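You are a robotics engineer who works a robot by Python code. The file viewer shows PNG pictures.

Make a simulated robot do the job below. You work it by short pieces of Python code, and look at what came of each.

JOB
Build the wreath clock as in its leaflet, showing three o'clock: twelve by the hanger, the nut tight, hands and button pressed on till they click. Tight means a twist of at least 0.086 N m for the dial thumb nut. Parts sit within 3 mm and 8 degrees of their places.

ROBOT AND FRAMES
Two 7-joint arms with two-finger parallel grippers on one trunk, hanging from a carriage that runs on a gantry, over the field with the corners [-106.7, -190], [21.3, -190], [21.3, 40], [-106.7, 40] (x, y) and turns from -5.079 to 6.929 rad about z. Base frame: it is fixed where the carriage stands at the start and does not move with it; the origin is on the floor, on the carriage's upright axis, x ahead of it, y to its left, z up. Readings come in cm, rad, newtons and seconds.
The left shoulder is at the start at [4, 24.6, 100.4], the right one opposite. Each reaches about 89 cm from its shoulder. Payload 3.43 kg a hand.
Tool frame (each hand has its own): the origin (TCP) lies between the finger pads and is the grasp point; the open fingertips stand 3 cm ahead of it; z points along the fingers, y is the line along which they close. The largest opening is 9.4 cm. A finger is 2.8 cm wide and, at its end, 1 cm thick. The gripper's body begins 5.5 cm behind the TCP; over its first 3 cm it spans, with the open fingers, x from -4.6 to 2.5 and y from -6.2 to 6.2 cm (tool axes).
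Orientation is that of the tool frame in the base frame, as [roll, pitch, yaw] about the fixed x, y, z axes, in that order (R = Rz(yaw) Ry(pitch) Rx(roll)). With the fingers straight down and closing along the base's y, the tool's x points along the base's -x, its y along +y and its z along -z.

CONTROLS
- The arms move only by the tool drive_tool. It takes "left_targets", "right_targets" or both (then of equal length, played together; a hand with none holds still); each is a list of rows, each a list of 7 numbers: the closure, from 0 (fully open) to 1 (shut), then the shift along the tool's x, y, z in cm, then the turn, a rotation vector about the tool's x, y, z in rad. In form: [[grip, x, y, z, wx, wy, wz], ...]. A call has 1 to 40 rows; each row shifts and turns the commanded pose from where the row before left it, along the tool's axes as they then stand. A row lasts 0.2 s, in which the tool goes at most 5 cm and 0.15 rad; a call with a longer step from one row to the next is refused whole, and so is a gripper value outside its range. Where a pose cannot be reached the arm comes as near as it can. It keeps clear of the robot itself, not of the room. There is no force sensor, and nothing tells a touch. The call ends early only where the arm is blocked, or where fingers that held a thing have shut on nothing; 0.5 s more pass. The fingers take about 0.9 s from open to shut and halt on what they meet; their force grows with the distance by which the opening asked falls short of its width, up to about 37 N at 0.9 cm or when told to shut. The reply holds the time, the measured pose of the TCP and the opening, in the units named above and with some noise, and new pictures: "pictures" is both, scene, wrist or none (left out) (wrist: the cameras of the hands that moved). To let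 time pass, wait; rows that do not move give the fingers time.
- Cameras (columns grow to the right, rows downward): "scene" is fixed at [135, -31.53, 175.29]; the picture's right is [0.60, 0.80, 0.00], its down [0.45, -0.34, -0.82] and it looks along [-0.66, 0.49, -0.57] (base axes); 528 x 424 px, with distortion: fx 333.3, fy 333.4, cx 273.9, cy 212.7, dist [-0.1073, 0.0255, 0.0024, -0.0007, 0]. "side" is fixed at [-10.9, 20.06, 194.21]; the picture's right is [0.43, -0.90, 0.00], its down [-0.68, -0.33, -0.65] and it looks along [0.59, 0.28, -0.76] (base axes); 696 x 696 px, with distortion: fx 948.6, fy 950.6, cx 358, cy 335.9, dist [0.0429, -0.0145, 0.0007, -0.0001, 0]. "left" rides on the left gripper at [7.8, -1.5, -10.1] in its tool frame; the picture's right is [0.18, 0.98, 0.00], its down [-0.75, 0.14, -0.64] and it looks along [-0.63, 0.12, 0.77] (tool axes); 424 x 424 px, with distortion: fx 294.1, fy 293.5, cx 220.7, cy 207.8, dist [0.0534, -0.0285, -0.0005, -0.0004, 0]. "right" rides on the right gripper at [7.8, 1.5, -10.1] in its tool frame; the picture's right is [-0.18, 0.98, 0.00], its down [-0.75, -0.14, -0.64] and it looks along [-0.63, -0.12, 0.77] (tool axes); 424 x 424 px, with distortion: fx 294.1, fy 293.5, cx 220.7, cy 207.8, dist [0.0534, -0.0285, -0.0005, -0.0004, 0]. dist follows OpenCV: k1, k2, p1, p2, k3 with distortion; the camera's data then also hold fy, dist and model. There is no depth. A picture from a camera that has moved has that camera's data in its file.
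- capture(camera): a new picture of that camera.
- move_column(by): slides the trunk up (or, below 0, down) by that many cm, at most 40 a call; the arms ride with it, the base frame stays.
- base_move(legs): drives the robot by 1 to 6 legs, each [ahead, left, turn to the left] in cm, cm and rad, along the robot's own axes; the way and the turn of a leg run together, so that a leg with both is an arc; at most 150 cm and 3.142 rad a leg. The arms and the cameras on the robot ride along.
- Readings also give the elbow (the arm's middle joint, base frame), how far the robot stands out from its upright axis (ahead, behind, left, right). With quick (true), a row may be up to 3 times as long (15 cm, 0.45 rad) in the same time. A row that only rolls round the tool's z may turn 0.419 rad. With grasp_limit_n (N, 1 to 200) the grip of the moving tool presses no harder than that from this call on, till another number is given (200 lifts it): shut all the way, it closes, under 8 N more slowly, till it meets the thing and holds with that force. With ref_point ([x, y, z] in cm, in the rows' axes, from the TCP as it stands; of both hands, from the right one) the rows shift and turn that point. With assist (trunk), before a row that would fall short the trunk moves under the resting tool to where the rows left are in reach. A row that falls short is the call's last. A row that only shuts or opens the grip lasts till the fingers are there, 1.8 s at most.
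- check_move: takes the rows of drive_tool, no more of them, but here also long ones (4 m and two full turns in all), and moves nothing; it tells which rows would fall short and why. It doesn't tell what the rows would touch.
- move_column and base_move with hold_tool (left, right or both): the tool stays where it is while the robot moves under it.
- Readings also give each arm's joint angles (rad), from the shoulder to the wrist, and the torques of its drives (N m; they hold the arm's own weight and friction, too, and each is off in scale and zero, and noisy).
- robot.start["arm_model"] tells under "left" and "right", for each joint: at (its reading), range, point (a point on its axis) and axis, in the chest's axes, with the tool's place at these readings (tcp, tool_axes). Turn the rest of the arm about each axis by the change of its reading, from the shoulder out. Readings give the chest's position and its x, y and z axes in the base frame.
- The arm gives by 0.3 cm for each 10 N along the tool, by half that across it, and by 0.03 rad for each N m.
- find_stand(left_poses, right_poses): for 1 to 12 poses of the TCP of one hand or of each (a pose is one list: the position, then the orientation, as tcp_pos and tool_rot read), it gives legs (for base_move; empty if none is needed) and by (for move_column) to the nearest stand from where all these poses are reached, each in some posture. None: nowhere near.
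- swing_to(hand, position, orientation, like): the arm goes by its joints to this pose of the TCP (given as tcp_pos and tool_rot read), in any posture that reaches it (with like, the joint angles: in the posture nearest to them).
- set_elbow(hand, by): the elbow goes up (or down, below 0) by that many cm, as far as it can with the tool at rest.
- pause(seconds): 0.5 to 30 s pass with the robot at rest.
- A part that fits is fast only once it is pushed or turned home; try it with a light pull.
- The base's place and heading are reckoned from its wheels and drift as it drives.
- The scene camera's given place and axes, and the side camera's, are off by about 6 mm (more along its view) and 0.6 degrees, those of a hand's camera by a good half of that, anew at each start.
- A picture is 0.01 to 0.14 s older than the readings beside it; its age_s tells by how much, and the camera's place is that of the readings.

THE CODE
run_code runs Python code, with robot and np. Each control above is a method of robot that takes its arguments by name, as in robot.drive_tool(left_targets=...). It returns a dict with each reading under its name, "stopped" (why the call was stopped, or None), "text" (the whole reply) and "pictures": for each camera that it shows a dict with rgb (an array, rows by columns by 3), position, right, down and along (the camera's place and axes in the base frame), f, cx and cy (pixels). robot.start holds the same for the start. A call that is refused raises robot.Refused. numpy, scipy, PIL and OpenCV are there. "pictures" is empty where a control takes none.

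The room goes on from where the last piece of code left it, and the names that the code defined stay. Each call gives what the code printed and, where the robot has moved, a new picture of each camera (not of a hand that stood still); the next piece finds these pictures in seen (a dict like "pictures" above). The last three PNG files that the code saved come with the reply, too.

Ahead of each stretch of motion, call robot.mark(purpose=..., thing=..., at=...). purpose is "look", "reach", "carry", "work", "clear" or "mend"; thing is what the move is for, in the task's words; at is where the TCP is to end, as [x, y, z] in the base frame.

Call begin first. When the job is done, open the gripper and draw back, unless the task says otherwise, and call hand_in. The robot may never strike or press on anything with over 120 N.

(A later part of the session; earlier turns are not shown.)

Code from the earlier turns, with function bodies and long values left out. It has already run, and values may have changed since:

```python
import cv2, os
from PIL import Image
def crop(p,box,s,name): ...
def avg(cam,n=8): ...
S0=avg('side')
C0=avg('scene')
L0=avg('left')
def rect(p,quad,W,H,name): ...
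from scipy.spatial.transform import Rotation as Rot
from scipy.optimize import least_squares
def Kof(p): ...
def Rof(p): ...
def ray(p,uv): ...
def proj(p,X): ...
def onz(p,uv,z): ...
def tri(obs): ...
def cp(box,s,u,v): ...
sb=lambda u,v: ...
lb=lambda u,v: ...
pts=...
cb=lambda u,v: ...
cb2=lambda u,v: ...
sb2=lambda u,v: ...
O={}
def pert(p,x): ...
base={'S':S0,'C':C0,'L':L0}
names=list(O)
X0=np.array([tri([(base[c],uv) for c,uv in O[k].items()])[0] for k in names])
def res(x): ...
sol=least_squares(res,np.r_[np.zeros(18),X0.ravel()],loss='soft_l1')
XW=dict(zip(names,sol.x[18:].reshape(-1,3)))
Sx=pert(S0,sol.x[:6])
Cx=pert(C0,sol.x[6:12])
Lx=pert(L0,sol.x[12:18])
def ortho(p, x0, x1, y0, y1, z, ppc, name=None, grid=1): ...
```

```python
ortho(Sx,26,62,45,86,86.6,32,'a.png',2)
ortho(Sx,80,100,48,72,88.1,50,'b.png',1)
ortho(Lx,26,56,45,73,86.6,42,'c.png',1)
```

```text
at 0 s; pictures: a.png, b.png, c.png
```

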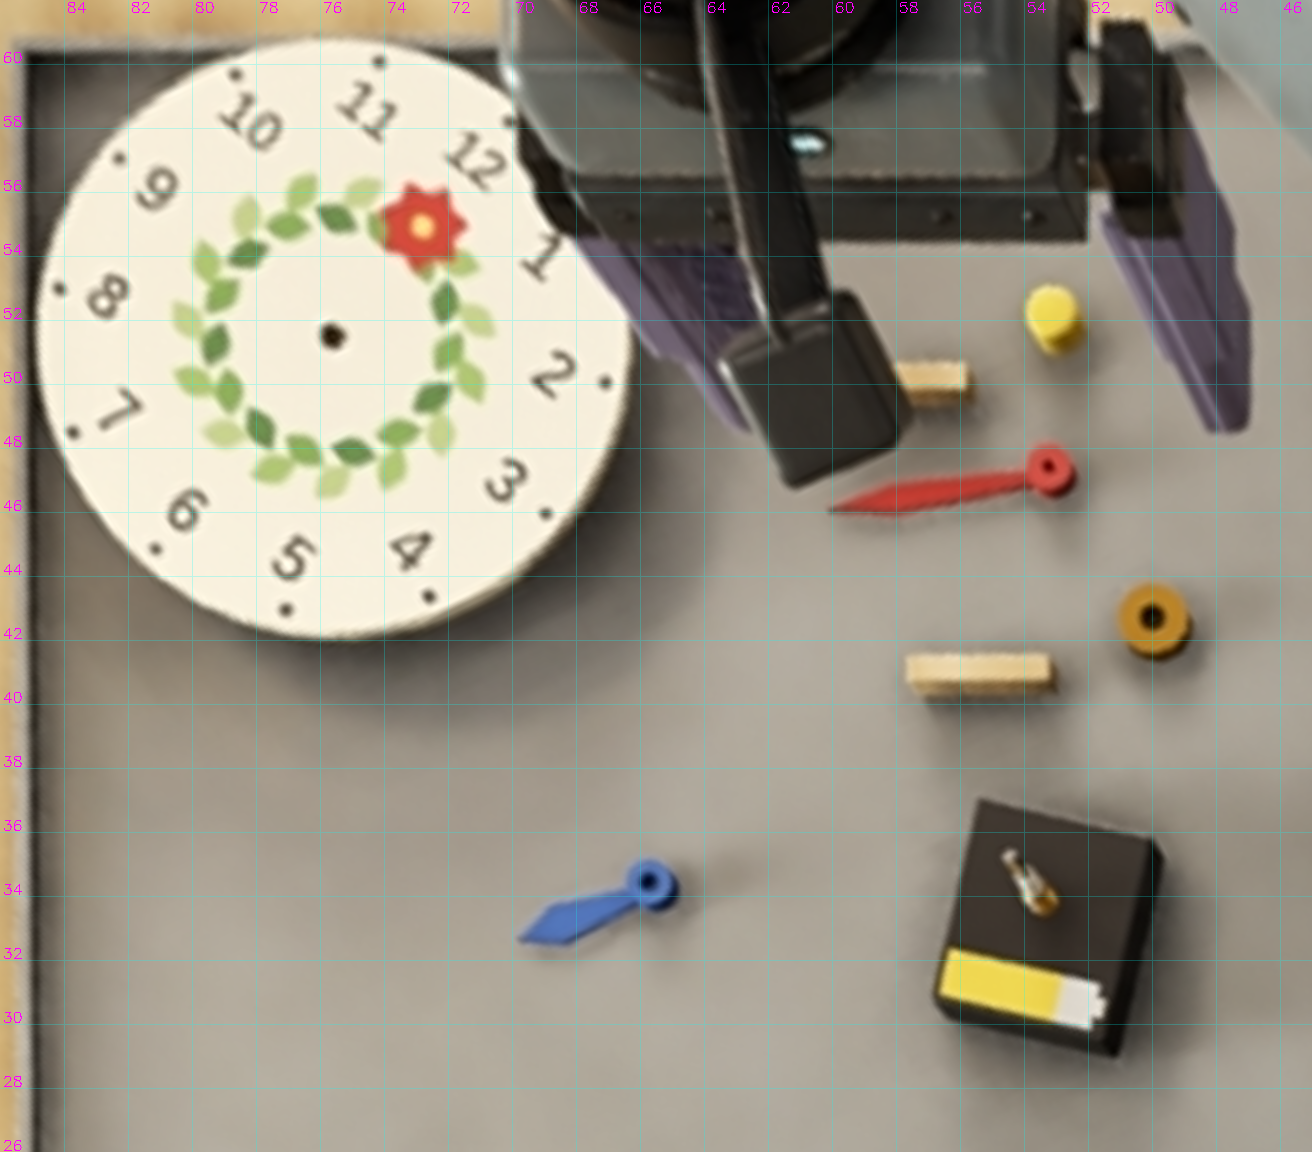

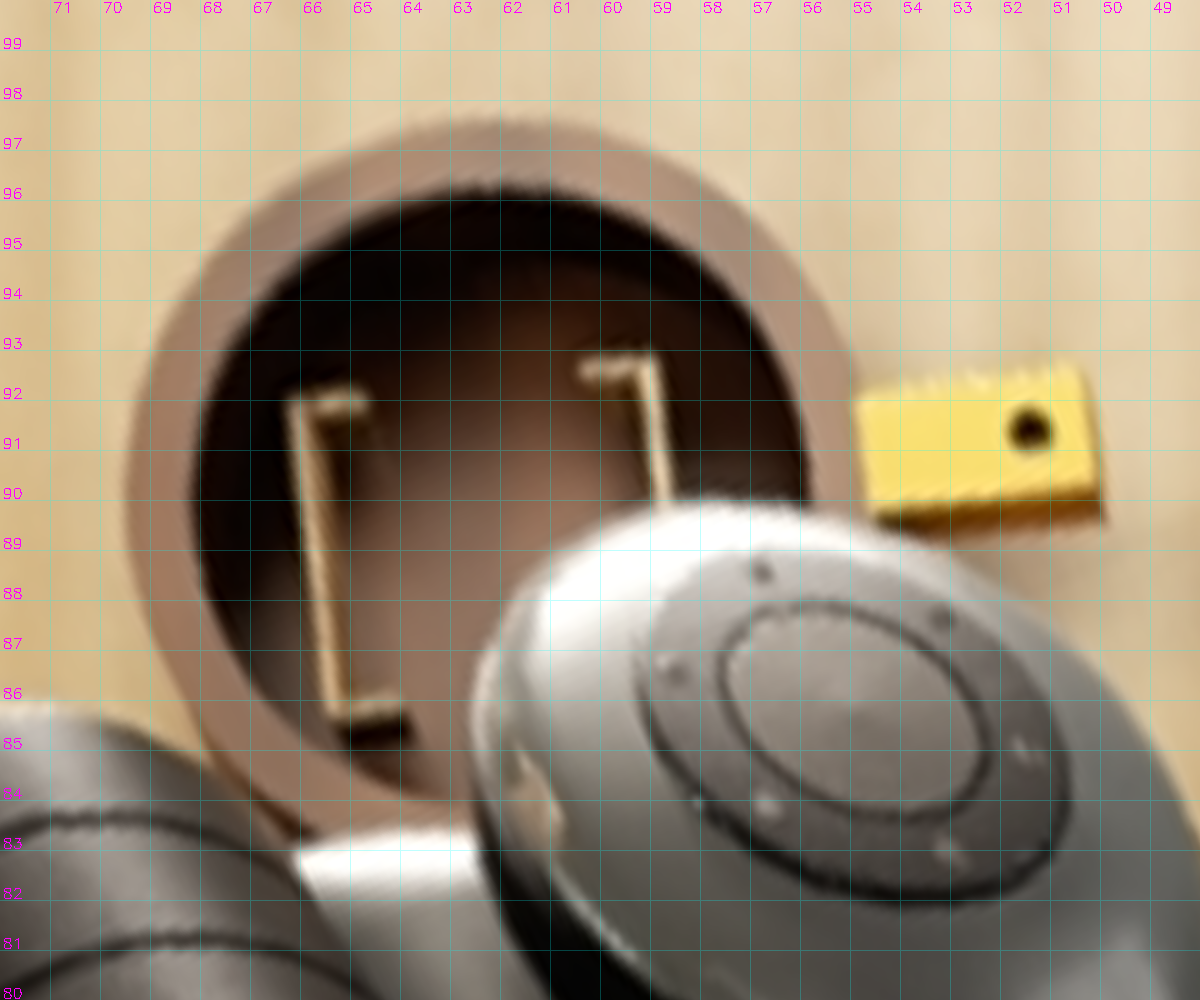

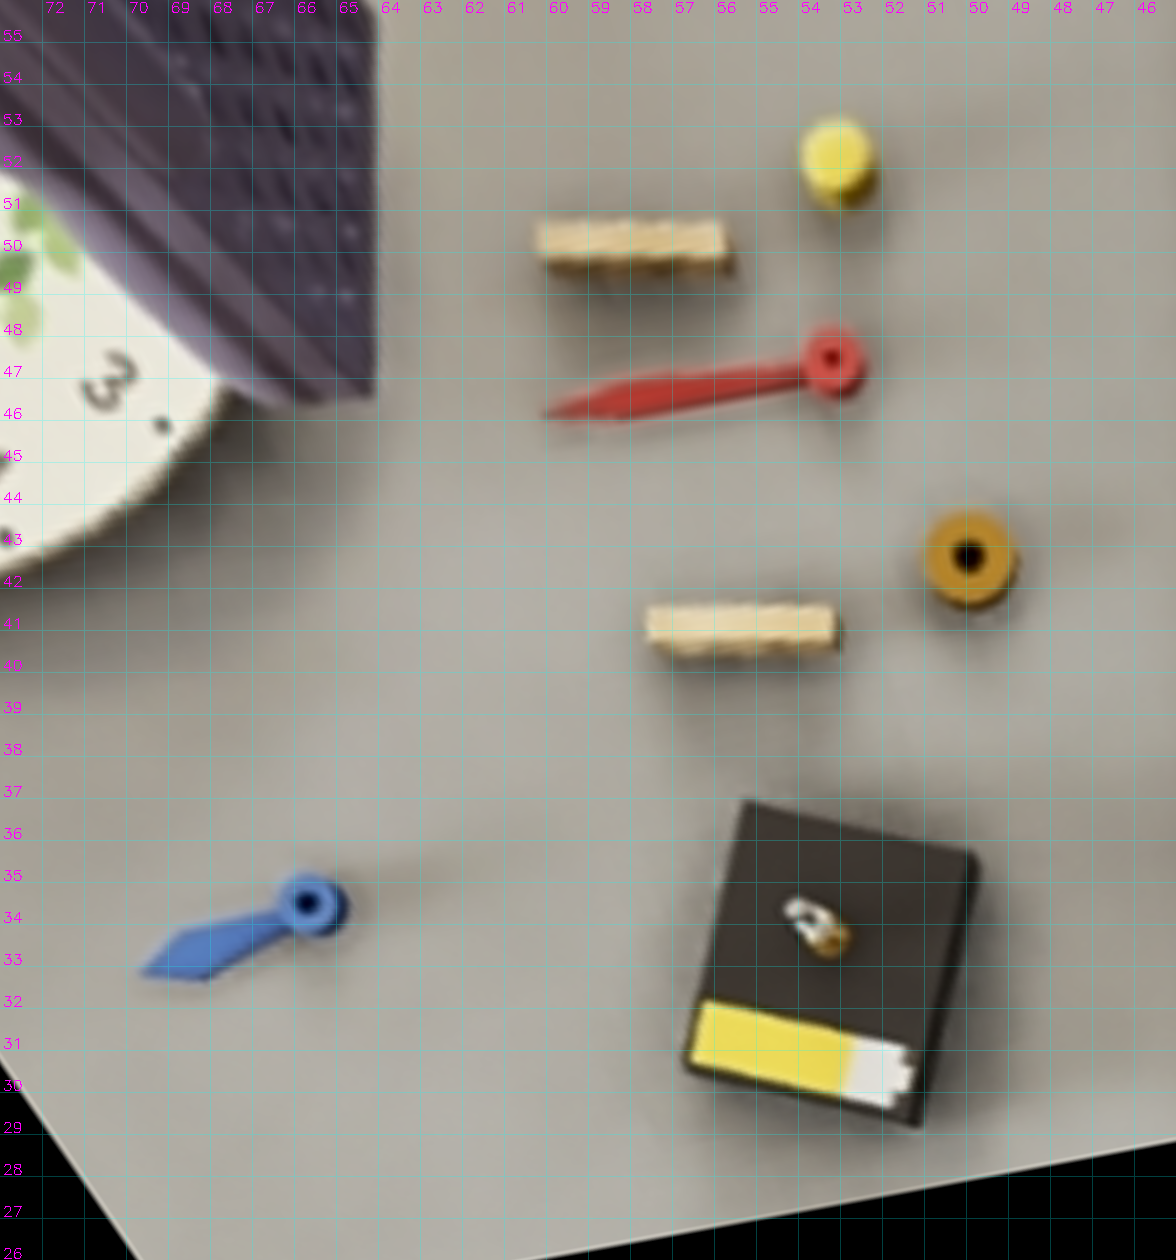

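```python
print(S0['reply'].keys())
AM=robot.start['arm_model']
def fk(hand,q,allp=False):
    m=AM[hand]; R=np.eye(3); t=np.zeros(3); ps=[];axs=[]
    for i in range(7):
        a=np.array(m['axis'][i]);a=a/np.linalg.norm(a);p=np.array(m['point'][i])
        ps.append(R@p+t);axs.append(R@a)
        Ri=cv2.Rodrigues(a*(q[i]-m['at'][i]))[0]
        t=R@(p-Ri@p)+t; R=R@Ri
    T=R@np.array(m['tcp'])+t; Rt=R@np.array(m['tool_axes']).T
    return (T,Rt,np.array(ps),np.array(axs)) if allp else (T,Rt)
for q4 in [0.035,0.2,0.4,0.6,0.8,1.0,1.2,1.5,2,2.3,2.5]:
    q=list(AM['right']['at']);q[3]=q4
    o=[]
    for q5 in [-1.4,0,1.4]:
        q[4]=q5
        T,Rt,ps,ax=fk('right',q,True); o.append(np.linalg.norm(ps[5]-ps[1]))
    print(q4,np.array(o))
print(fk('right',np.zeros(7),True))
crop(C0,(0,0,300,280),4,'a.png')
crop(S0,(235,235,415,505),5,'b.png')
for uv in [(560,234),(290,152),(0,570),(0,325),(330,690)]: print(uv,onz(Sx,uv,85.4))
for uv in [(248,205),(402,328),(495,241),(345,167)]: print(uv,onz(Cx,uv,85.4))
for i in range(4):
    p=robot.capture(camera='right')['pictures']['right'];print(p['position'],p['along'],p['age_s'])
```

```text
dict_keys(['stopped', 'text', 'taken', 'pictures'])
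0.035 [64.083 70.101 64.079]
0.2 [64.289 70.277 64.286]
0.4 [63.965 69.851 63.962]
0.6 [63.014 68.727 63.011]
0.8 [61.446 66.917 61.443]
1.0 [59.277 64.439 59.275]
1.2 [56.532 61.319 56.53 ]
1.5 [51.4   55.502 51.397]
2 [40.48  43.124 40.478]
2.3 [32.806 34.362 32.804]
2.5 [27.378 28.086 27.376]
(array([  4.001, -24.619, -89.003]), array([[-1., -0.,  0.],
       [-0.,  1., -0.],
       [-0., -0., -1.]]), array([[  4.   , -17.32 ,   0.   ],
       [  4.   , -24.62 ,   0.   ],
       [  3.998, -24.62 , -10.162],
       [  7.119, -24.617, -33.881],
       [  3.992, -24.617, -62.189],
       [  3.992, -24.619, -70.003],
       [  3.992, -24.62 , -75.503]]), array([[ 0., -1.,  0.],
       [-1.,  0.,  0.],
       [ 0.,  0., -1.],
       [ 0., -1.,  0.],
       [-1., -0., -0.],
       [ 0., -1., -0.],
       [ 0., -0., -1.]]))
(560, 234) [108.18   39.943  85.4  ]
(290, 152) [107.646  91.013  85.4  ]
(0, 570) [19.126 84.159 85.4  ]
(0, 325) [ 51.385 110.879  85.4  ]
(330, 690) [23.558 40.313 85.4  ]
(248, 205) [20.143 40.483 85.4  ]
(402, 328) [108.883  39.956  85.4  ]
(495, 241) [108.67  110.289  85.4  ]
(345, 167) [ 21.023 108.423  85.4  ]
[ 35.16 -33.06 124.17] [ 0.631 -0.12  -0.766] 0.03
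[ 35.16 -33.06 124.17] [ 0.631 -0.12  -0.766] 0.03
[ 35.16 -33.06 124.17] [ 0.631 -0.12  -0.766] 0.03
[ 35.16 -33.06 124.17] [ 0.631 -0.12  -0.766] 0.03
at 0 s; pictures: a.png, b.png
```

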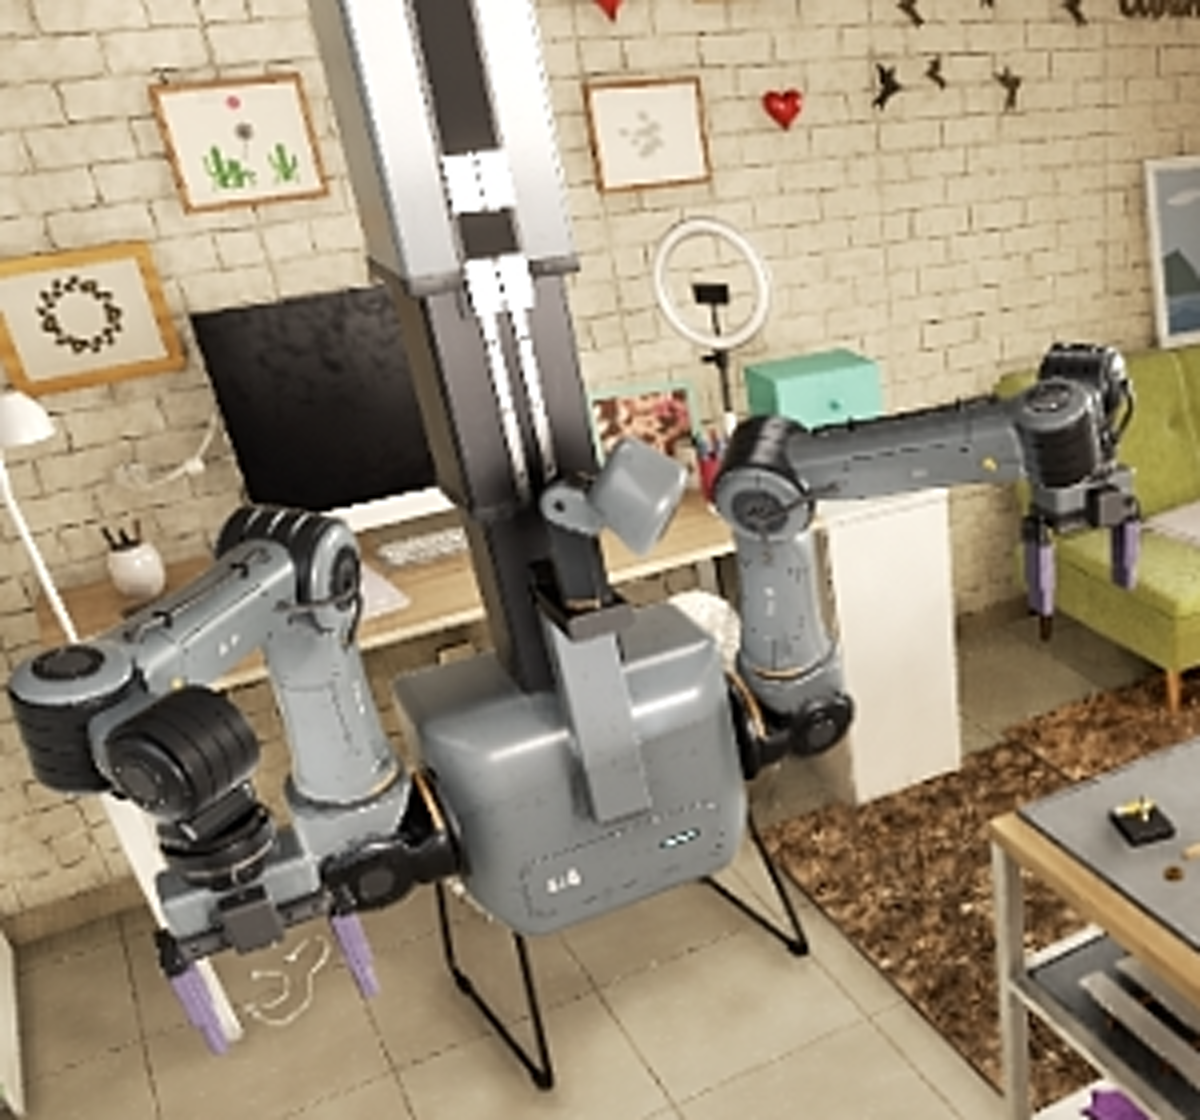

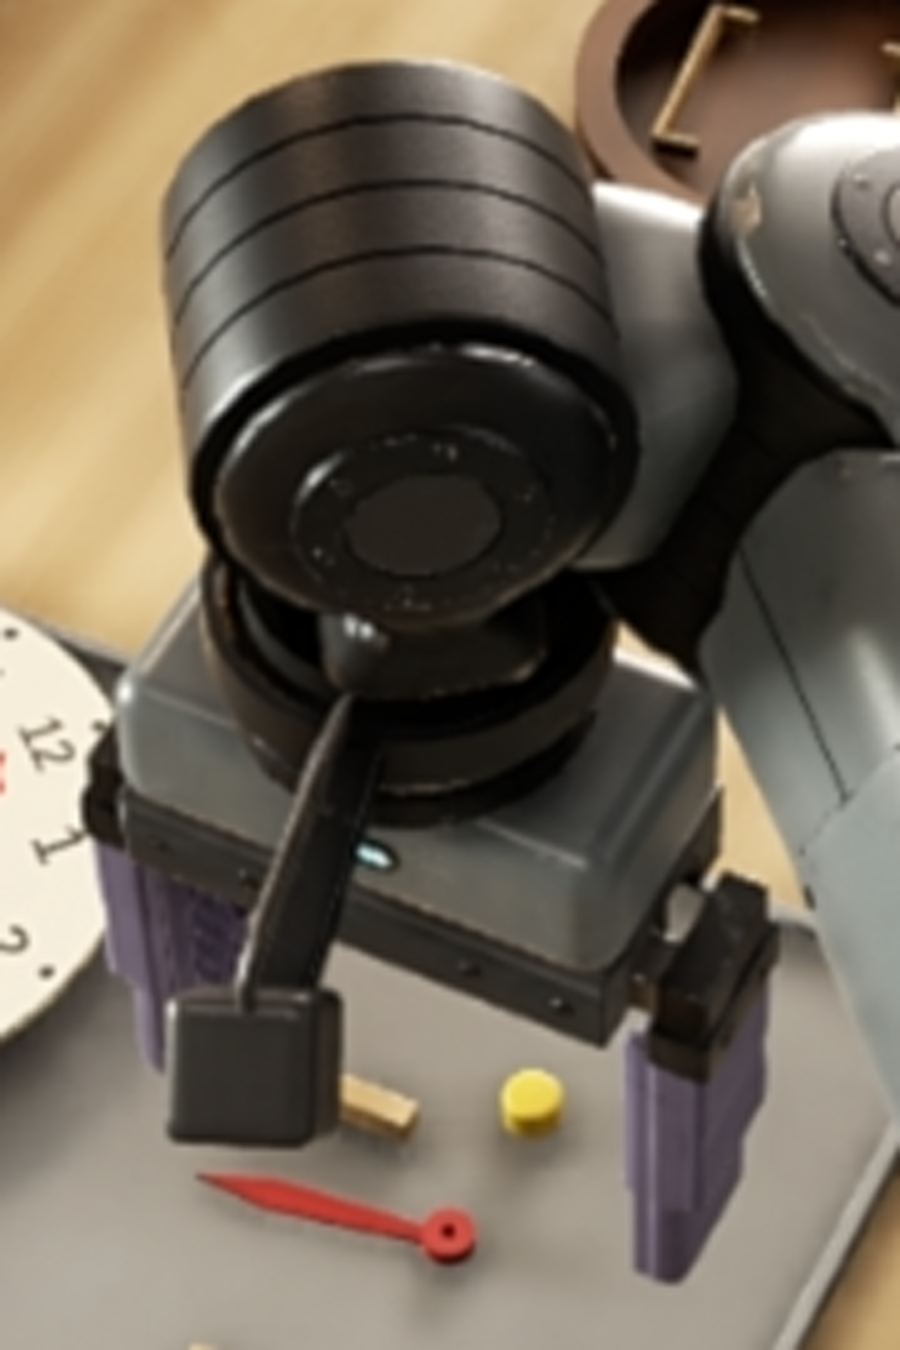

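```python
def Rz(a): return Rot.from_euler('z',a).as_matrix()
D=np.pi/180
Rdown0=np.diag([-1.,1,-1])
def Rd(psi): return Rz(psi*D)@Rdown0
def Rside(alpha,theta,s):
    # tool z heads alpha, dips theta; s=+1: tool y up, -1: tool y down
    z=np.array([np.cos(alpha*D)*np.cos(theta*D),np.sin(alpha*D)*np.cos(theta*D),-np.sin(theta*D)])
    up=np.array([np.cos(alpha*D)*np.sin(theta*D),np.sin(alpha*D)*np.sin(theta*D),np.cos(theta*D)])
    y=s*up; return np.array([np.cross(y,z),y,z]).T
def ik(hand,pos,R,stand,q0,iters=60,center=0.0):
    x,y,h,z=stand; Rc=Rz(h*D); pc=Rc.T@(np.array(pos,float)-[x,y,z]); Rt=Rc.T@R
    rg=np.array(AM[hand]['range']);mid=rg.mean(1);half=(rg[:,1]-rg[:,0])/2;q=np.array(q0,float)
    for it in range(iters):
        T,Rr,ps,ax=fk(hand,q,True)
        e=np.r_[(pc-T)/30,cv2.Rodrigues(Rt@Rr.T)[0].ravel()]
        J=np.vstack([np.cross(ax,T-ps).T/30,ax.T])
        Jp=J.T@np.linalg.inv(J@J.T+1e-3*np.eye(6))
        dq=Jp@e
        if center and it<iters-8:
            u=(q-mid)/half; dq+=(np.eye(7)-Jp@J)@(-center*u**7)
        dq*=min(1,0.4/np.abs(dq).max()) if np.abs(dq).max()>0 else 1
        q=np.clip(q+dq,rg[:,0],rg[:,1])
        if not center and np.linalg.norm(e)<1e-4: break
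    return q,np.linalg.norm(e),np.min(np.minimum(q-rg[:,0],rg[:,1]-q)[:6]),Rc@ps[3]+[x,y,z]
def track(hand,stand,poses,q0,verbose=True):
    q=np.array(q0);x,y,h,z=stand;T,R=fk(hand,q);T=Rz(h*D)@T+[x,y,z];R=Rz(h*D)@R;worst=9
    for n,p,Rg in poses:
        rv=cv2.Rodrigues(Rg@R.T)[0].ravel()
        for s in [0.33,0.66,1]:
            q,e,m,el=ik(hand,T+(np.array(p)-T)*s,cv2.Rodrigues(rv*s)[0]@R,stand,q,20 if s<1 else 30,0.3)
        T=np.array(p,float);R=Rg
        if verbose: print('  %-8s'%n,q.round(2),'err %.3f m %.2f'%(e,m),el.round(0))
        worst=min(worst,m if e<0.01 else -e)
    return worst
import time
t0=time.time()
for hand,stand in [('right',(21,15,85,115)),('right',(21,15,85,130)),('right',(21,15,85,100.4)),('left',(21,17,-20,115)),('left',(21,17,-20,130)),('left',(21,17,-20,100.4))]:
    print(hand,stand)
    a=100 if hand=='right' else 50
    poses=[('mov',(33,53,89),Rd(-13)),('case',(90,62,90),Rd(-83)),('caseup',(90,62,100),Rd(0)),('nut',(42.7,50,89),Rd(0)),('blue',(34.5,65.7,89),Rd(-70)),('btn',(52,53,89),Rd(0))]
    track(hand,stand,poses,AM[hand]['at'])
print(time.time()-t0)
```

```text
right (21, 15, 85, 115)
  mov      [ 2.57 -0.4   2.57  2.34  0.79  0.15 -0.83] err 0.964 m 0.00 [ 36.  37. 140.]
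  case     [1.85 0.5  2.22 0.74 1.18 0.73 0.05] err 0.000 m 0.29 [ 67.  43. 121.]
  caseup   [ 2.09  0.51  2.29  0.79  1.13  0.99 -1.45] err 0.000 m 0.28 [ 67.  41. 127.]
  nut      [ 2.51 -0.4   2.57  2.37  0.73  0.17 -1.35] err 0.559 m 0.00 [ 36.  39. 139.]
  blue     [ 2.3  -0.4   2.57  1.79  0.83  0.41  0.27] err 0.695 m 0.00 [ 36.  43. 134.]
  btn      [ 2.37 -0.4   2.57  2.19  0.71  0.27 -1.54] err 0.135 m 0.00 [ 36.  42. 136.]
right (21, 15, 85, 130)
  mov      [ 2.13 -0.4   2.57  2.25  0.53 -0.14 -0.75] err 1.157 m 0.00 [ 37.  46. 145.]
  case     [1.45 0.62 2.52 0.43 1.   0.72 0.04] err 0.000 m 0.04 [ 69.  41. 124.]
  caseup   [ 1.69  0.53  2.2   0.63  1.22  0.61 -1.32] err 0.000 m 0.25 [ 67.  43. 132.]
  nut      [ 2.03 -0.4   2.57  2.19  0.58 -0.13 -1.27] err 0.643 m 0.00 [ 37.  47. 142.]
  blue     [ 1.93 -0.4   2.57  1.63  0.63  0.25  0.27] err 0.718 m 0.00 [ 37.  48. 139.]
  btn      [ 1.92 -0.4   2.57  1.99  0.66 -0.01 -1.45] err 0.116 m 0.00 [ 37.  49. 139.]
right (21, 15, 85, 100.4)
  mov      [ 2.92 -0.4   2.57  2.24  1.04  0.55 -0.78] err 0.766 m 0.00 [ 35.  27. 131.]
  case     [ 2.2   0.53  2.36  0.8   1.04  1.15 -0.06] err 0.000 m 0.20 [ 67.  39. 115.]
  caseup   [ 2.4   0.54  2.54  0.77  0.68  1.46 -1.77] err 0.000 m 0.03 [ 67.  36. 119.]
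  nut      [ 2.92 -0.4   2.57  2.33  0.88  0.61 -1.31] err 0.442 m 0.00 [ 35.  27. 131.]
  blue     [ 2.55 -0.4   2.57  1.69  1.09  0.66  0.4 ] err 0.534 m 0.00 [ 36.  38. 125.]
  btn      [ 2.76 -0.4   2.57  2.18  0.77  0.67 -1.52] err 0.099 m 0.00 [ 35.  32. 129.]
left (21, 17, -20, 115)
  mov      [2.16 0.52 1.31 2.51 1.07 0.04 1.29] err 0.748 m 0.00 [ 61.  49. 131.]
  case     [1.92 0.46 2.16 0.95 1.1  0.67 2.13] err 0.000 m 0.37 [ 65.  46. 123.]
  caseup   [2.39 0.53 2.57 1.19 0.12 1.06 2.84] err 0.020 m 0.00 [ 60.  49. 134.]
  nut      [ 2.19 -0.08  1.73  2.51  0.95  0.04  2.24] err 0.746 m 0.00 [ 60.  30. 134.]
  blue     [2.26 0.76 1.32 2.49 1.03 0.09 0.5 ] err 0.000 m 0.02 [ 58.  57. 130.]
  btn      [ 2.12 -0.01  1.86  2.51  0.97  0.06  2.53] err 0.162 m 0.00 [ 62.  31. 132.]
left (21, 17, -20, 130)
  mov      [ 2.28  1.24  1.94  2.51  0.64 -0.63  1.41] err 0.081 m 0.00 [ 51.  67. 134.]
  case     [1.49 0.56 2.25 0.61 1.12 0.46 2.32] err 0.000 m 0.32 [ 66.  48. 126.]
  caseup   [2.04 0.58 2.57 1.11 0.36 0.82 3.  ] err 0.077 m 0.00 [ 64.  49. 140.]
  nut      [ 1.6   0.33  2.4   2.51  0.99 -0.64  2.4 ] err 0.050 m 0.00 [ 67.  40. 129.]
  blue     [ 2.04  1.08  1.92  2.26  0.82 -0.28  0.64] err 0.000 m 0.25 [ 55.  64. 135.]
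  btn      [ 2.48  0.93  2.49  2.37 -0.14 -0.3   2.46] err 0.000 m 0.08 [ 55.  61. 143.]
left (21, 17, -20, 100.4)
  mov      [2.06 0.13 0.53 2.51 1.08 0.97 1.27] err 0.623 m 0.00 [ 62.  35. 119.]
  case     [2.26 0.48 2.23 0.96 1.03 1.05 2.09] err 0.000 m 0.33 [ 61.  48. 117.]
  caseup   [ 2.54  0.48  2.57  1.02 -0.12  1.37  2.66] err 0.043 m 0.00 [ 57.  48. 123.]
  nut      [ 1.94 -0.28  0.75  2.51  1.34  0.95  2.19] err 0.559 m 0.00 [ 59.  21. 114.]
  blue     [2.4  0.4  0.87 2.49 1.05 0.62 0.5 ] err 0.000 m 0.03 [ 56.  47. 124.]
  btn      [ 2.23 -0.29  1.34  2.51  1.15  0.65  2.54] err 0.134 m 0.00 [ 55.  24. 122.]
0.3695657253265381
at 0 s; pictures: none, as the robot has not moved
```

```python
import copy
AM=copy.deepcopy(robot.start['arm_model'])
for h in AM: AM[h]['range'][6]=[-30,30]
rng=np.random.default_rng(0)
def allsol(hand,stand,p,R,n=14):
    rg=np.array(AM[hand]['range']);out=[]
    for i in range(n):
        q0=rng.uniform(rg[:,0],rg[:,1]);q0[6]=rng.uniform(-3,3)
        q,e,m,el=ik(hand,p,R,stand,q0,50,0.3)
        q[6]=(q[6]+np.pi)%(2*np.pi)-np.pi
        if e<0.003 and el[2]>97 and not any(np.abs(q-o[1])[:6].max()<0.5 and o[0]>=m-0.02 for o in out): out.append((m,q,el))
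    return sorted(out,key=lambda o:-o[0])
t0=time.time()
R_=[]
for hand,stands in [('left',[(x,y,h,z) for x in (21,) for y in (-10,0,8,16) for h in (-30,-15,0,15) for z in (100.4,112,124)]),('right',[(x,y,h,z) for x in (21,) for y in (0,8,16) for h in (70,85,100,115,130) for z in (100.4,112,124)])]:
    for st in stands:
        poses=[('mov',(33,53,89),Rd(-13)),('case',(90,62,90),Rd(-83)),('caseup',(90,62,100),Rd(0)),('nut',(42.7,50,89),Rd(0)),('nutup',(42.7,50,98),Rd(0)),('blue',(34.5,65.7,89),Rd(-70)),('btn',(52,53,89),Rd(0))]
        R_.append((track(hand,st,poses,AM[hand]['at'],False),hand,st))
for r in sorted(R_,key=lambda r:-r[0])[:14]: print(r)
print(time.time()-t0)
for hand,st in [('right',(21,15,85,128)),('right',(21,15,110,120)),('left',(21,17,-15,128))]:
    print(hand,st)
    for n,p,R in poses:
        for m,q,el in allsol(hand,st,p,R)[:3]: print('  ',n,round(m,2),q.round(2),el.round(0))
```

```text
(np.float64(0.14604362596346032), 'left', (21, 0, -30, 112))
(np.float64(0.0), 'right', (21, 0, 115, 112))
(np.float64(-0.01572102194229366), 'left', (21, 0, -30, 100.4))
(np.float64(-0.0206146021609597), 'right', (21, 0, 115, 100.4))
(np.float64(-0.05294551671478198), 'right', (21, 8, 115, 124))
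(np.float64(-0.05730819047413925), 'right', (21, 8, 115, 112))
(np.float64(-0.0720706217895006), 'right', (21, 0, 130, 124))
(np.float64(-0.15029431634864807), 'left', (21, 8, -30, 100.4))
(np.float64(-0.15324098965987534), 'right', (21, 8, 115, 100.4))
(np.float64(-0.1663157534638296), 'left', (21, 8, -30, 124))
(np.float64(-0.20554900086701317), 'left', (21, 8, -30, 112))
(np.float64(-0.21109008899890516), 'left', (21, 8, -15, 100.4))
(np.float64(-0.24635763742804548), 'right', (21, 8, 130, 112))
(np.float64(-0.2514898207142272), 'right', (21, 0, 130, 112))
6.632925987243652
right (21, 15, 85, 128)
   mov 0.3 [ 1.59  0.38 -2.    1.92 -1.16 -0.13 -1.49] [ 59.  48. 127.]
   case 0.45 [ 0.85  0.66  0.46  0.53 -1.02 -1.54 -3.12] [ 69.  36. 113.]
   case 0.42 [ 0.97  0.48  0.38  0.5   1.05 -1.5   1.29] [ 65.  41. 114.]
   case 0.34 [ 0.74  0.55  0.59  0.76 -0.68 -1.67  2.82] [ 67.  36. 109.]
   caseup 0.26 [ 1.76  0.51  2.2   0.68  1.2   0.65 -1.36] [ 67.  43. 131.]
   caseup 0.08 [-1.07  2.45 -0.11  1.02 -0.36  0.91 -2.62] [ 70.  39. 138.]
   caseup 0.07 [ 0.76  0.54  0.38  1.03  0.26 -1.94  0.6 ] [ 66.  37. 109.]
   nut 0.27 [ 1.56  0.71 -1.99  2.09 -1.2  -0.22 -1.89] [ 68.  43. 126.]
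   nutup 0.25 [ 1.86  0.71 -2.04  2.23 -1.22  0.01 -1.76] [ 68.  42. 135.]
   nutup 0.01 [-1.05  2.56  0.81  2.25 -0.96  0.07 -1.71] [ 65.  42. 141.]
   blue 0.31 [ 1.58  0.27 -2.    1.43 -1.15  0.07 -0.84] [ 55.  50. 127.]
   blue 0.29 [ 1.56  0.28 -1.97  1.42 -1.18  0.05 -0.86] [ 55.  49. 127.]
   blue 0.05 [ 0.4  -0.04 -0.44  1.55  0.35 -1.96  2.8 ] [45. 33. 98.]
   btn 0.26 [ 1.53  0.93 -1.94  1.97 -1.21 -0.17 -2.21] [ 73.  37. 126.]
   btn 0.0 [-1.15  2.5   0.51  2.02 -0.72  0.   -2.04] [ 67.  42. 137.]
right (21, 15, 110, 120)
   mov 0.11 [ 1.83  0.96 -2.06  2.41 -1.28 -0.1  -1.17] [ 60.  56. 124.]
   mov 0.09 [-0.94  2.41  0.6   2.42 -0.9  -0.04 -1.12] [ 55.  56. 133.]
   case 0.55 [ 0.07  1.88 -0.88  1.16 -0.91  0.59 -1.7 ] [ 73.  40. 128.]
   case 0.49 [-0.35  2.07 -0.96  1.28 -0.27  0.75 -1.24] [ 70.  44. 133.]
   case 0.45 [ 2.01  0.9   1.93  1.13  1.01  0.53 -0.34] [ 63.  53. 127.]
   caseup 0.57 [ 2.39  0.8   1.78  1.23  0.89  0.77 -1.91] [ 63.  50. 135.]
   caseup 0.48 [ 0.04  2.08 -0.86  1.21 -0.96  0.74  3.13] [ 71.  39. 135.]
   caseup 0.25 [-0.39  2.31 -1.17  1.34  0.13  0.9  -2.42] [ 65.  45. 139.]
   blue 0.16 [-0.95  2.4   0.54  2.03 -0.87  0.17 -0.46] [ 55.  56. 133.]
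   btn 0.1 [ 0.64  1.75 -0.91  2.41 -1.28 -0.1  -2.09] [ 75.  38. 124.]
   btn 0.09 [ 0.01  1.98 -0.48  2.43 -0.96 -0.05 -2.06] [ 72.  41. 132.]
   btn 0.09 [ 1.99 -0.17  2.12  2.43  0.96 -0.05 -1.77] [ 29.  56. 132.]
left (21, 17, -15, 128)
   case 0.37 [ 0.98  0.42  0.34  0.5   1.09 -1.51 -2.81] [ 61.  47. 113.]
   case 0.31 [ 0.74  0.48  0.56  0.82 -0.59 -1.7  -1.31] [ 57.  51. 108.]
   case 0.3 [ 0.96  0.67  0.23  0.4  -1.16 -1.39 -0.72] [ 59.  55. 115.]
   caseup 0.27 [ 1.76  0.43  2.2   0.73  1.19  0.64 -2.53] [ 64.  48. 132.]
   caseup 0.25 [ 1.75  0.43  2.18  0.7   1.22  0.62 -2.51] [ 64.  48. 132.]
   caseup 0.09 [ 1.7   0.79 -2.16  0.56 -1.37  0.47  1.62] [ 62.  55. 130.]
   blue 0.18 [ 2.03  0.91  1.95  2.33  0.81 -0.26  0.68] [ 55.  63. 135.]
   blue 0.17 [-0.37  2.14 -1.53  2.34  0.34 -0.2   0.56] [ 45.  68. 142.]
   blue 0.17 [ 0.53  2.23 -1.95  2.35 -0.22 -0.2   0.42] [ 29.  70. 143.]
   btn 0.16 [ 1.65 -0.08  2.16  2.36  1.08 -0.34  2.81] [ 64.  31. 129.]
   btn 0.15 [ 0.86  1.76 -1.49  2.36 -1.03 -0.33  2.35] [ 38.  73. 130.]
   btn 0.14 [-0.23  1.94 -0.63  2.37 -0.67 -0.28  2.42] [ 44.  70. 138.]
at 0 s; pictures: none, as the robot has not moved
```

```python
poses=[('nut',(42.7,50,89),Rd(0)),('mov',(33,53,89),Rd(-13)),('blue',(34.5,65.7,89),Rd(0)),('btn',(52,53,89),Rd(0)),('nutup',(42.7,50,98),Rd(0)),('mid',(66,56,99),Rd(0)),('caseup',(90,62,99),Rd(0)),('case',(90,62,90),Rd(0))]
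seeds=[[1.56,0.71,-1.99,2.09,-1.2,-0.22,-1.89],[2.0,0.0,2.1,2.3,1.0,0,0],[0.3,1.8,-0.8,2.3,-1.0,-0.1,-2],[0.3,2.0,-1.7,2.2,0,-0.2,0]]
t0=time.time();R_=[]
for hand,stands in [('left',[(21,y,h,z) for y in (0,5,10,15) for h in (-120,-100,-80,-60,-45,-30) for z in (112,120,128,136)]),('right',[(21,y,h,z) for y in (5,10,15,20) for h in (65,75,85,95,105,115) for z in (112,120,128,136)])]:
    for st in stands:
        for i,s in enumerate(seeds):
            q,e,m,el=ik(hand,poses[0][1],poses[0][2],st,s,50,0.3)
            if e<0.003 and m>0.1:
                R_.append((round(track(hand,st,poses,q,False),2),hand,st,i,q))
R_.sort(key=lambda r:-r[0])
for r in R_[:25]: print(r)
print([r for r in R_ if r[1]=='left'][:5])
print(time.time()-t0)
track(R_[0][1],R_[0][2],poses,R_[0][4])
```

```text
(np.float64(0.2), 'right', (21, 10, 105, 136), 0, array([ 1.107,  1.114, -1.725,  2.018, -1.121, -0.422, -2.057]))
(np.float64(0.2), 'right', (21, 10, 105, 136), 2, array([ 1.005,  1.119, -1.598,  2.013, -1.166, -0.442, -2.074]))
(np.float64(0.2), 'right', (21, 10, 105, 136), 3, array([ 1.005,  1.119, -1.599,  2.013, -1.166, -0.442, -2.074]))
(np.float64(0.2), 'right', (21, 20, 85, 136), 0, array([ 1.235,  0.75 , -1.9  ,  2.053, -1.171, -0.471, -1.981]))
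(np.float64(0.2), 'right', (21, 20, 85, 136), 2, array([ 1.23 ,  0.751, -1.894,  2.053, -1.174, -0.473, -1.982]))
(np.float64(0.2), 'right', (21, 20, 85, 136), 3, array([ 1.227,  0.752, -1.89 ,  2.052, -1.177, -0.474,  4.3  ]))
(np.float64(0.19), 'left', (21, 5, -45, 128), 1, array([ 2.056,  1.413,  1.61 ,  2.188,  1.096, -0.229, -4.33 ]))
(np.float64(0.19), 'right', (21, 15, 95, 136), 0, array([ 1.185,  0.925, -1.822,  2.037, -1.155, -0.452, -2.009]))
(np.float64(0.19), 'right', (21, 15, 95, 136), 2, array([ 1.164,  0.929, -1.795,  2.036, -1.167, -0.458, -2.014]))
(np.float64(0.19), 'right', (21, 15, 95, 136), 3, array([ 1.162,  0.929, -1.792,  2.036, -1.168, -0.458, -2.014]))
(np.float64(0.18), 'left', (21, 10, -60, 136), 1, array([ 2.062,  1.84 ,  1.717,  1.987,  1.036, -0.356, -4.262]))
(np.float64(0.18), 'left', (21, 15, -60, 136), 1, array([ 2.121,  1.808,  1.727,  2.124,  1.013, -0.454, -4.334]))
(np.float64(0.17), 'right', (21, 5, 115, 136), 0, array([ 1.007,  1.305, -1.634,  1.991, -1.054, -0.368, -2.113]))
(np.float64(0.17), 'right', (21, 5, 115, 136), 2, array([ 0.642,  1.292, -1.201,  1.98 , -1.152, -0.413, -2.154]))
(np.float64(0.17), 'right', (21, 5, 115, 136), 3, array([ 0.684,  1.296, -1.251,  1.981, -1.14 , -0.407, -2.149]))
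(np.float64(0.17), 'right', (21, 10, 115, 136), 0, array([ 0.917,  1.35 , -1.618,  2.129, -1.026, -0.463, -2.054]))
(np.float64(0.17), 'right', (21, 10, 115, 136), 2, array([ 0.461,  1.33 , -1.096,  2.12 , -1.129, -0.501, -2.092]))
(np.float64(0.17), 'right', (21, 10, 115, 136), 3, array([ 0.533,  1.337, -1.18 ,  2.121, -1.111, -0.494, -2.086]))
(np.float64(0.15), 'left', (21, 0, -30, 112), 1, array([2.337, 0.763, 1.184, 2.367, 1.057, 0.23 , 1.938]))
(np.float64(0.15), 'right', (21, 15, 105, 136), 0, array([ 1.024,  1.157, -1.71 ,  2.151, -1.118, -0.522, -1.992]))
(np.float64(0.15), 'right', (21, 15, 105, 136), 2, array([ 0.891,  1.162, -1.551,  2.147, -1.17 , -0.541, -2.01 ]))
(np.float64(0.15), 'right', (21, 15, 105, 136), 3, array([ 0.895,  1.162, -1.556,  2.147, -1.168, -0.54 , -2.01 ]))
(np.float64(0.14), 'right', (21, 5, 115, 112), 3, array([-0.198,  2.123,  0.023,  2.377, -1.038,  0.23 , -1.773]))
(np.float64(0.13), 'left', (21, 15, -60, 136), 0, array([-0.647,  1.331, -1.841,  2.117,  1.099, -0.485, -4.302]))
(np.float64(0.13), 'left', (21, 15, -60, 136), 2, array([-0.649,  1.331, -1.84 ,  2.117,  1.099, -0.485, -4.302]))
[(np.float64(0.19), 'left', (21, 5, -45, 128), 1, array([ 2.056,  1.413,  1.61 ,  2.188,  1.096, -0.229, -4.33 ])), (np.float64(0.18), 'left', (21, 10, -60, 136), 1, array([ 2.062,  1.84 ,  1.717,  1.987,  1.036, -0.356, -4.262])), (np.float64(0.18), 'left', (21, 15, -60, 136), 1, array([ 2.121,  1.808,  1.727,  2.124,  1.013, -0.454, -4.334])), (np.float64(0.15), 'left', (21, 0, -30, 112), 1, array([2.337, 0.763, 1.184, 2.367, 1.057, 0.23 , 1.938])), (np.float64(0.13), 'left', (21, 15, -60, 136), 0, array([-0.647,  1.331, -1.841,  2.117,  1.099, -0.485, -4.302]))]
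35.30291247367859
  nut      [ 1.09  1.12 -1.7   2.02 -1.13 -0.43 -2.06] err 0.000 m 0.34 [ 68.  43. 127.]
  mov      [ 1.25  0.8  -1.83  1.87 -1.16 -0.35 -1.63] err 0.000 m 0.31 [ 59.  49. 127.]
  blue     [ 1.3   0.7  -1.81  1.42 -1.14 -0.14 -2.16] err 0.000 m 0.33 [ 56.  51. 128.]
  btn      [ 1.04  1.31 -1.64  1.91 -1.05 -0.31 -2.36] err 0.000 m 0.42 [ 72.  38. 130.]
  nutup    [ 1.47  1.18 -1.87  2.22 -1.27 -0.27 -1.88] err 0.000 m 0.20 [ 69.  43. 133.]
  mid      [ 1.2   1.6  -1.54  1.8  -1.24 -0.07 -2.69] err 0.000 m 0.23 [ 76.  31. 135.]
  caseup   [ 1.36  1.22 -1.92  0.46 -1.24  0.44 -3.55] err 0.000 m 0.23 [ 70.  41. 132.]
  case     [ 1.09  1.06 -2.16  0.32 -0.82  0.8  -3.21] err 0.000 m 0.29 [ 67.  43. 126.]
at 0 s; pictures: none, as the robot has not moved
```

```python
poses=[('mov',(33,53,89),Rd(-13)),('blue',(34.5,65.7,89),Rd(0)),('btn',(52,53,89),Rd(0)),('nut',(42.7,50,89),Rd(0)),('nutup',(42.7,50,95),Rd(0)),('mid',(66,56,97),Rd(0)),('caseup',(90,62,98),Rd(0)),('case',(90,62,90),Rd(0))]
t0=time.time();R_=[]
for st in [(21.2,y,h,z) for y in (6,9,12,15,18) for h in (-75,-68,-60,-53,-46,-40) for z in (124,128,132,136)]:
    q,e,m,el=ik('left',poses[0][1],poses[0][2],st,[2.2,1.8,1.7,2.1,0.9,-0.4,1.5],50,0.3)
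    if e<0.003: R_.append((round(track('left',st,poses,q,False),2),st,q))
R_.sort(key=lambda r:-r[0])
for r in R_[:20]: print(r)
def dialposes(a,s):
    out=[]
    for n,c,al in [('pick',(50.5,74.7),a),('place',(90.2,62.1),a-44)]:
        L=[]
        for th,h in [(33,0),(12,2),(0,8)]:
            R=Rside(al,th,s); tip=np.array([c[0]-7.5*np.cos(al*D),c[1]-7.5*np.sin(al*D),88.2+h])
            L.append((n+str(th),tip-3*R[:,2],R))
        out+=L if n=='pick' else L[::-1]
    return out
st=(21.2,14,-55,131)
track('left',st,poses,R_[0][2])
for a in (50,85,112):
    for s in (1,):
        print(a,s); track('left',st,[('case',(90,62,95),Rd(-83))]+dialposes(a,s),[1.7,1.1,2,0.7,1,0.5,1])
print(time.time()-t0)
```

```text
(np.float64(0.33), (21.2, 9, -53, 136), array([ 2.033,  1.98 ,  1.683,  1.895,  1.105, -0.336,  1.606]))
(np.float64(0.31), (21.2, 6, -53, 136), array([ 2.01 ,  1.995,  1.679,  1.801,  1.106, -0.284,  1.672]))
(np.float64(0.26), (21.2, 9, -60, 136), array([ 1.95 ,  2.137,  1.733,  1.791,  1.134, -0.299,  1.654]))
(np.float64(0.26), (21.2, 12, -60, 136), array([ 1.969,  2.122,  1.741,  1.884,  1.136, -0.349,  1.586]))
(np.float64(0.25), (21.2, 12, -53, 136), array([ 2.056,  1.972,  1.69 ,  1.981,  1.106, -0.389,  1.539]))
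(np.float64(0.25), (21.2, 15, -60, 136), array([ 1.989,  2.114,  1.751,  1.97 ,  1.14 , -0.401,  1.517]))
(np.float64(0.24), (21.2, 18, -68, 136), array([ 1.944,  2.269,  1.793,  1.946,  1.17 , -0.404,  1.513]))
(np.float64(0.21), (21.2, 6, -46, 128), array([ 1.863,  1.741,  1.674,  2.063,  1.245, -0.225,  1.518]))
(np.float64(0.21), (21.2, 9, -53, 132), array([ 1.89 ,  1.939,  1.742,  1.983,  1.178, -0.288,  1.536]))
(np.float64(0.2), (21.2, 15, -68, 136), array([ 1.927,  2.277,  1.779,  1.859,  1.165, -0.354,  1.585]))
(np.float64(0.18), (21.2, 9, -46, 132), array([ 2.029,  1.775,  1.642,  2.079,  1.148, -0.325,  1.502]))
(np.float64(0.17), (21.2, 9, -60, 132), array([ 1.804,  2.106,  1.808,  1.881,  1.185, -0.243,  1.58 ]))
(np.float64(0.17), (21.2, 12, -68, 132), array([ 1.772,  2.271,  1.839,  1.856,  1.197, -0.24 ,  1.573]))
(np.float64(0.17), (21.2, 12, -53, 132), array([ 1.91 ,  1.932,  1.748,  2.073,  1.182, -0.337,  1.462]))
(np.float64(0.17), (21.2, 15, -53, 136), array([ 2.079,  1.972,  1.702,  2.06 ,  1.108, -0.445,  1.471]))
(np.float64(0.17), (21.2, 18, -68, 132), array([ 1.792,  2.252,  1.866,  2.041,  1.208, -0.332,  1.419]))
(np.float64(0.17), (21.2, 18, -60, 136), array([ 2.01 ,  2.116,  1.765,  2.049,  1.146, -0.456,  1.445]))
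(np.float64(0.16), (21.2, 12, -60, 132), array([ 1.818,  2.092,  1.816,  1.976,  1.189, -0.29 ,  1.506]))
(np.float64(0.16), (21.2, 15, -60, 132), array([ 1.833,  2.087,  1.827,  2.064,  1.195, -0.338,  1.429]))
(np.float64(0.15), (21.2, 12, -68, 136), array([ 1.913,  2.294,  1.767,  1.765,  1.162, -0.305,  1.655]))
  mov      [ 1.85  1.97  1.79  2.12  1.21 -0.34  1.4 ] err 0.000 m 0.26 [ 60.  54. 126.]
  blue     [ 1.79  2.    1.78  1.72  1.18 -0.15  1.97] err 0.000 m 0.28 [ 59.  55. 127.]
  btn      [ 2.16  1.4   1.65  2.17  0.95 -0.27  2.19] err 0.000 m 0.35 [ 73.  42. 132.]
  nut      [ 2.15  1.64  1.59  2.27  1.11 -0.41  1.85] err 0.000 m 0.24 [ 69.  48. 128.]
  nutup    [ 2.06  1.57  1.48  2.4   1.29 -0.29  1.75] err 0.000 m 0.12 [ 70.  47. 130.]
  mid      [2.22 1.07 1.5  2.02 0.98 0.06 2.55] err 0.000 m 0.49 [ 75.  34. 139.]
  caseup   [2.29 1.26 1.62 1.05 0.99 0.53 3.2 ] err 0.000 m 0.48 [ 74.  39. 136.]
  case     [2.29 1.4  1.89 0.99 0.67 0.6  3.01] err 0.000 m 0.67 [ 73.  42. 132.]
50 1
  case     [2.24 1.31 1.74 1.02 0.91 0.53 1.72] err 0.000 m 0.56 [ 74.  40. 134.]
  pick33   [ 1.55  2.54  2.57  1.83  1.47 -0.72  0.25] err 0.151 m 0.00 [ 41.  59. 129.]
  pick12   [ 1.77  2.57  2.57  1.57  1.47 -0.58 -0.19] err 0.708 m 0.00 [ 41.  58. 123.]
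  pick0    [ 1.74  2.57  2.57  1.54  1.47 -0.41 -0.35] err 1.049 m 0.00 [ 41.  58. 124.]
  place0   [ 1.77  2.12  2.57  1.4   1.47 -0.57  0.07] err 0.620 m 0.00 [ 56.  56. 125.]
  place12  [ 1.93  1.98  2.42  1.35  1.47 -0.72  0.28] err 0.198 m 0.00 [ 61.  53. 123.]
  place33  [ 2.24  1.6   1.77  1.55  1.35 -0.82  0.77] err 0.000 m 0.11 [ 70.  47. 128.]
85 1
  case     [2.24 1.31 1.74 1.02 0.91 0.53 1.72] err 0.000 m 0.56 [ 74.  40. 134.]
  pick33   [ 2.48  1.66  1.94  2.09 -1.01 -1.03  3.29] err 0.000 m 0.43 [ 70.  46. 126.]
  pick12   [ 2.97  1.96  1.45  1.89 -1.47 -0.75  3.92] err 0.302 m 0.00 [ 67.  45. 116.]
  pick0    [ 2.97  1.99  1.35  1.95 -1.47 -0.52  4.13] err 0.560 m 0.00 [ 66.  45. 115.]
  place0   [ 2.02  1.29  1.97  2.12  0.99 -1.74  1.06] err 0.958 m 0.27 [ 75.  38. 130.]
  place12  [ 2.2   1.7   2.36  1.7   1.39 -1.55  0.33] err 0.000 m 0.07 [ 69.  47. 125.]
  place33  [ 2.97  1.72  1.16  1.6  -1.47 -1.93 -1.31] err 1.463 m 0.00 [ 69.  46. 124.]
112 1
  case     [2.24 1.31 1.74 1.02 0.91 0.53 1.72] err 0.000 m 0.56 [ 74.  40. 134.]
  pick33   [ 2.48  1.45  2.    1.95 -0.8  -0.35  3.25] err 0.000 m 0.49 [ 73.  43. 131.]
  pick12   [ 2.7   1.7   2.04  1.73 -1.46 -0.32  3.37] err 0.000 m 0.00 [ 70.  45. 124.]
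  pick0    [ 2.9   1.7   1.85  1.75 -1.47 -0.24  3.46] err 0.297 m 0.00 [ 70.  45. 124.]
  place0   [ 1.23  1.22  1.93  2.46  1.47 -1.69 -0.3 ] err 2.413 m 0.00 [ 74.  38. 126.]
  place12  [ 2.53  1.87  2.55  1.46  1.46 -1.93 -0.17] err 0.000 m 0.00 [ 67.  47. 120.]
  place33  [ 2.31  1.97  2.57  1.45  1.47 -2.01 -1.06] err 1.220 m 0.00 [ 64.  50. 119.]
11.162674188613892
at 0 s; pictures: none, as the robot has not moved
```

```python
t0=time.time();R_=[]
for st0 in [(21.2,10,-54),(21.2,6,-46),(21.2,3,-35)]:
  for z in (104,110,116,122,130):
    st=st0+(z,)
    for a in (45,55,100,108,115):
        ps=dialposes(a,1)
        for m,q,el in allsol('left',st,ps[0][1],ps[0][2],5)[:2]:
            R_.append((round(track('left',st,ps,q,False),2),st,a,q,el.round()))
R_.sort(key=lambda r:-r[0])
for r in R_[:25]: print(r)
print(time.time()-t0)
```

```text
(np.float64(0.4), (21.2, 3, -35, 122), 115, array([ 0.741,  0.237,  1.787,  1.923,  0.946, -0.225, -2.415]), array([62., 18., 98.]))
(np.float64(0.4), (21.2, 3, -35, 130), 115, array([ 0.567,  0.154,  1.816,  1.741,  0.931, -0.236, -2.121]), array([ 57.,  18., 102.]))
(np.float64(0.4), (21.2, 3, -35, 130), 115, array([ 0.894,  0.285,  2.089,  1.782,  0.565, -0.08 , -2.354]), array([ 65.,  17., 109.]))
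(np.float64(0.39), (21.2, 3, -35, 110), 115, array([ 1.173,  0.399,  1.654,  2.107,  0.829, -0.098, -2.88 ]), array([70., 18., 98.]))
(np.float64(0.37), (21.2, 3, -35, 116), 108, array([ 1.465,  0.461,  1.977,  2.152,  0.289, -0.231, -2.961]), array([ 72.,  19., 112.]))
(np.float64(0.35), (21.2, 6, -46, 122), 108, array([ 0.874,  0.438,  2.154,  2.073,  0.588, -0.376, -2.598]), array([ 69.,  16., 102.]))
(np.float64(0.35), (21.2, 3, -35, 116), 115, array([ 1.762,  0.577,  2.018,  2.071,  0.013, -0.027, -3.029]), array([ 72.,  23., 120.]))
(np.float64(0.34), (21.2, 6, -46, 110), 115, array([ 1.256,  0.644,  1.787,  2.159,  0.683, -0.147, -2.974]), array([ 75.,  19., 102.]))
(np.float64(0.32), (21.2, 6, -46, 116), 115, array([ 2.27 ,  0.923,  1.832,  2.105, -0.339, -0.135,  3.076]), array([ 72.,  30., 127.]))
(np.float64(0.31), (21.2, 6, -46, 116), 115, array([ 1.585,  0.755,  1.985,  2.109,  0.189, -0.121, -2.977]), array([ 76.,  21., 115.]))
(np.float64(0.3), (21.2, 6, -46, 130), 108, array([ 0.282,  0.052,  1.904,  1.857,  0.96 , -0.516, -1.998]), array([51., 17., 97.]))
(np.float64(0.3), (21.2, 3, -35, 130), 108, array([ 0.655,  0.116,  1.954,  1.853,  0.698, -0.302, -2.227]), array([ 58.,  15., 103.]))
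(np.float64(0.29), (21.2, 3, -35, 104), 115, array([ 2.288,  0.477,  1.722,  2.172, -0.186,  0.07 ,  2.887]), array([ 67.,  23., 123.]))
(np.float64(0.28), (21.2, 10, -54, 110), 115, array([ 1.862,  0.865,  1.693,  2.235,  0.186, -0.138,  3.122]), array([ 77.,  22., 115.]))
(np.float64(0.28), (21.2, 6, -46, 116), 108, array([ 2.224,  0.926,  1.832,  2.185, -0.293, -0.322,  3.038]), array([ 73.,  30., 126.]))
(np.float64(0.28), (21.2, 3, -35, 110), 108, array([ 1.592,  0.452,  1.782,  2.219,  0.377, -0.2  , -3.131]), array([ 73.,  19., 110.]))
(np.float64(0.28), (21.2, 3, -35, 110), 115, array([ 2.339,  0.631,  1.885,  2.131, -0.386, -0.014,  2.952]), array([ 67.,  28., 127.]))
(np.float64(0.27), (21.2, 3, -35, 116), 108, array([ 2.035,  0.692,  2.042,  2.152, -0.263, -0.229,  3.082]), array([ 71.,  27., 126.]))
(np.float64(0.25), (21.2, 10, -54, 116), 108, array([ 2.243,  1.03 ,  1.728,  2.239, -0.239, -0.375,  3.081]), array([ 75.,  30., 125.]))
(np.float64(0.23), (21.2, 6, -46, 122), 100, array([ 0.771,  0.355,  2.205,  2.146,  0.539, -0.586, -2.57 ]), array([66., 16., 99.]))
(np.float64(0.23), (21.2, 3, -35, 122), 100, array([ 0.811,  0.175,  1.976,  2.118,  0.617, -0.513, -2.556]), array([62., 15., 98.]))
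(np.float64(0.2), (21.2, 10, -54, 104), 115, array([ 1.675,  0.814,  1.525,  2.265,  0.514, -0.092,  3.039]), array([ 77.,  20., 106.]))
(np.float64(0.2), (21.2, 10, -54, 110), 108, array([ 1.429,  0.824,  1.835,  2.307,  0.497, -0.357,  3.125]), array([ 77.,  20., 106.]))
(np.float64(0.18), (21.2, 6, -46, 116), 100, array([ 1.938,  0.91 ,  1.923,  2.26 , -0.1  , -0.538,  3.037]), array([ 74.,  27., 122.]))
(np.float64(0.17), (21.2, 6, -46, 110), 100, array([ 1.974,  0.801,  1.679,  2.333,  0.143, -0.496,  2.875]), array([ 74.,  24., 118.]))
7.8172807693481445
at 0 s; pictures: none, as the robot has not moved
```

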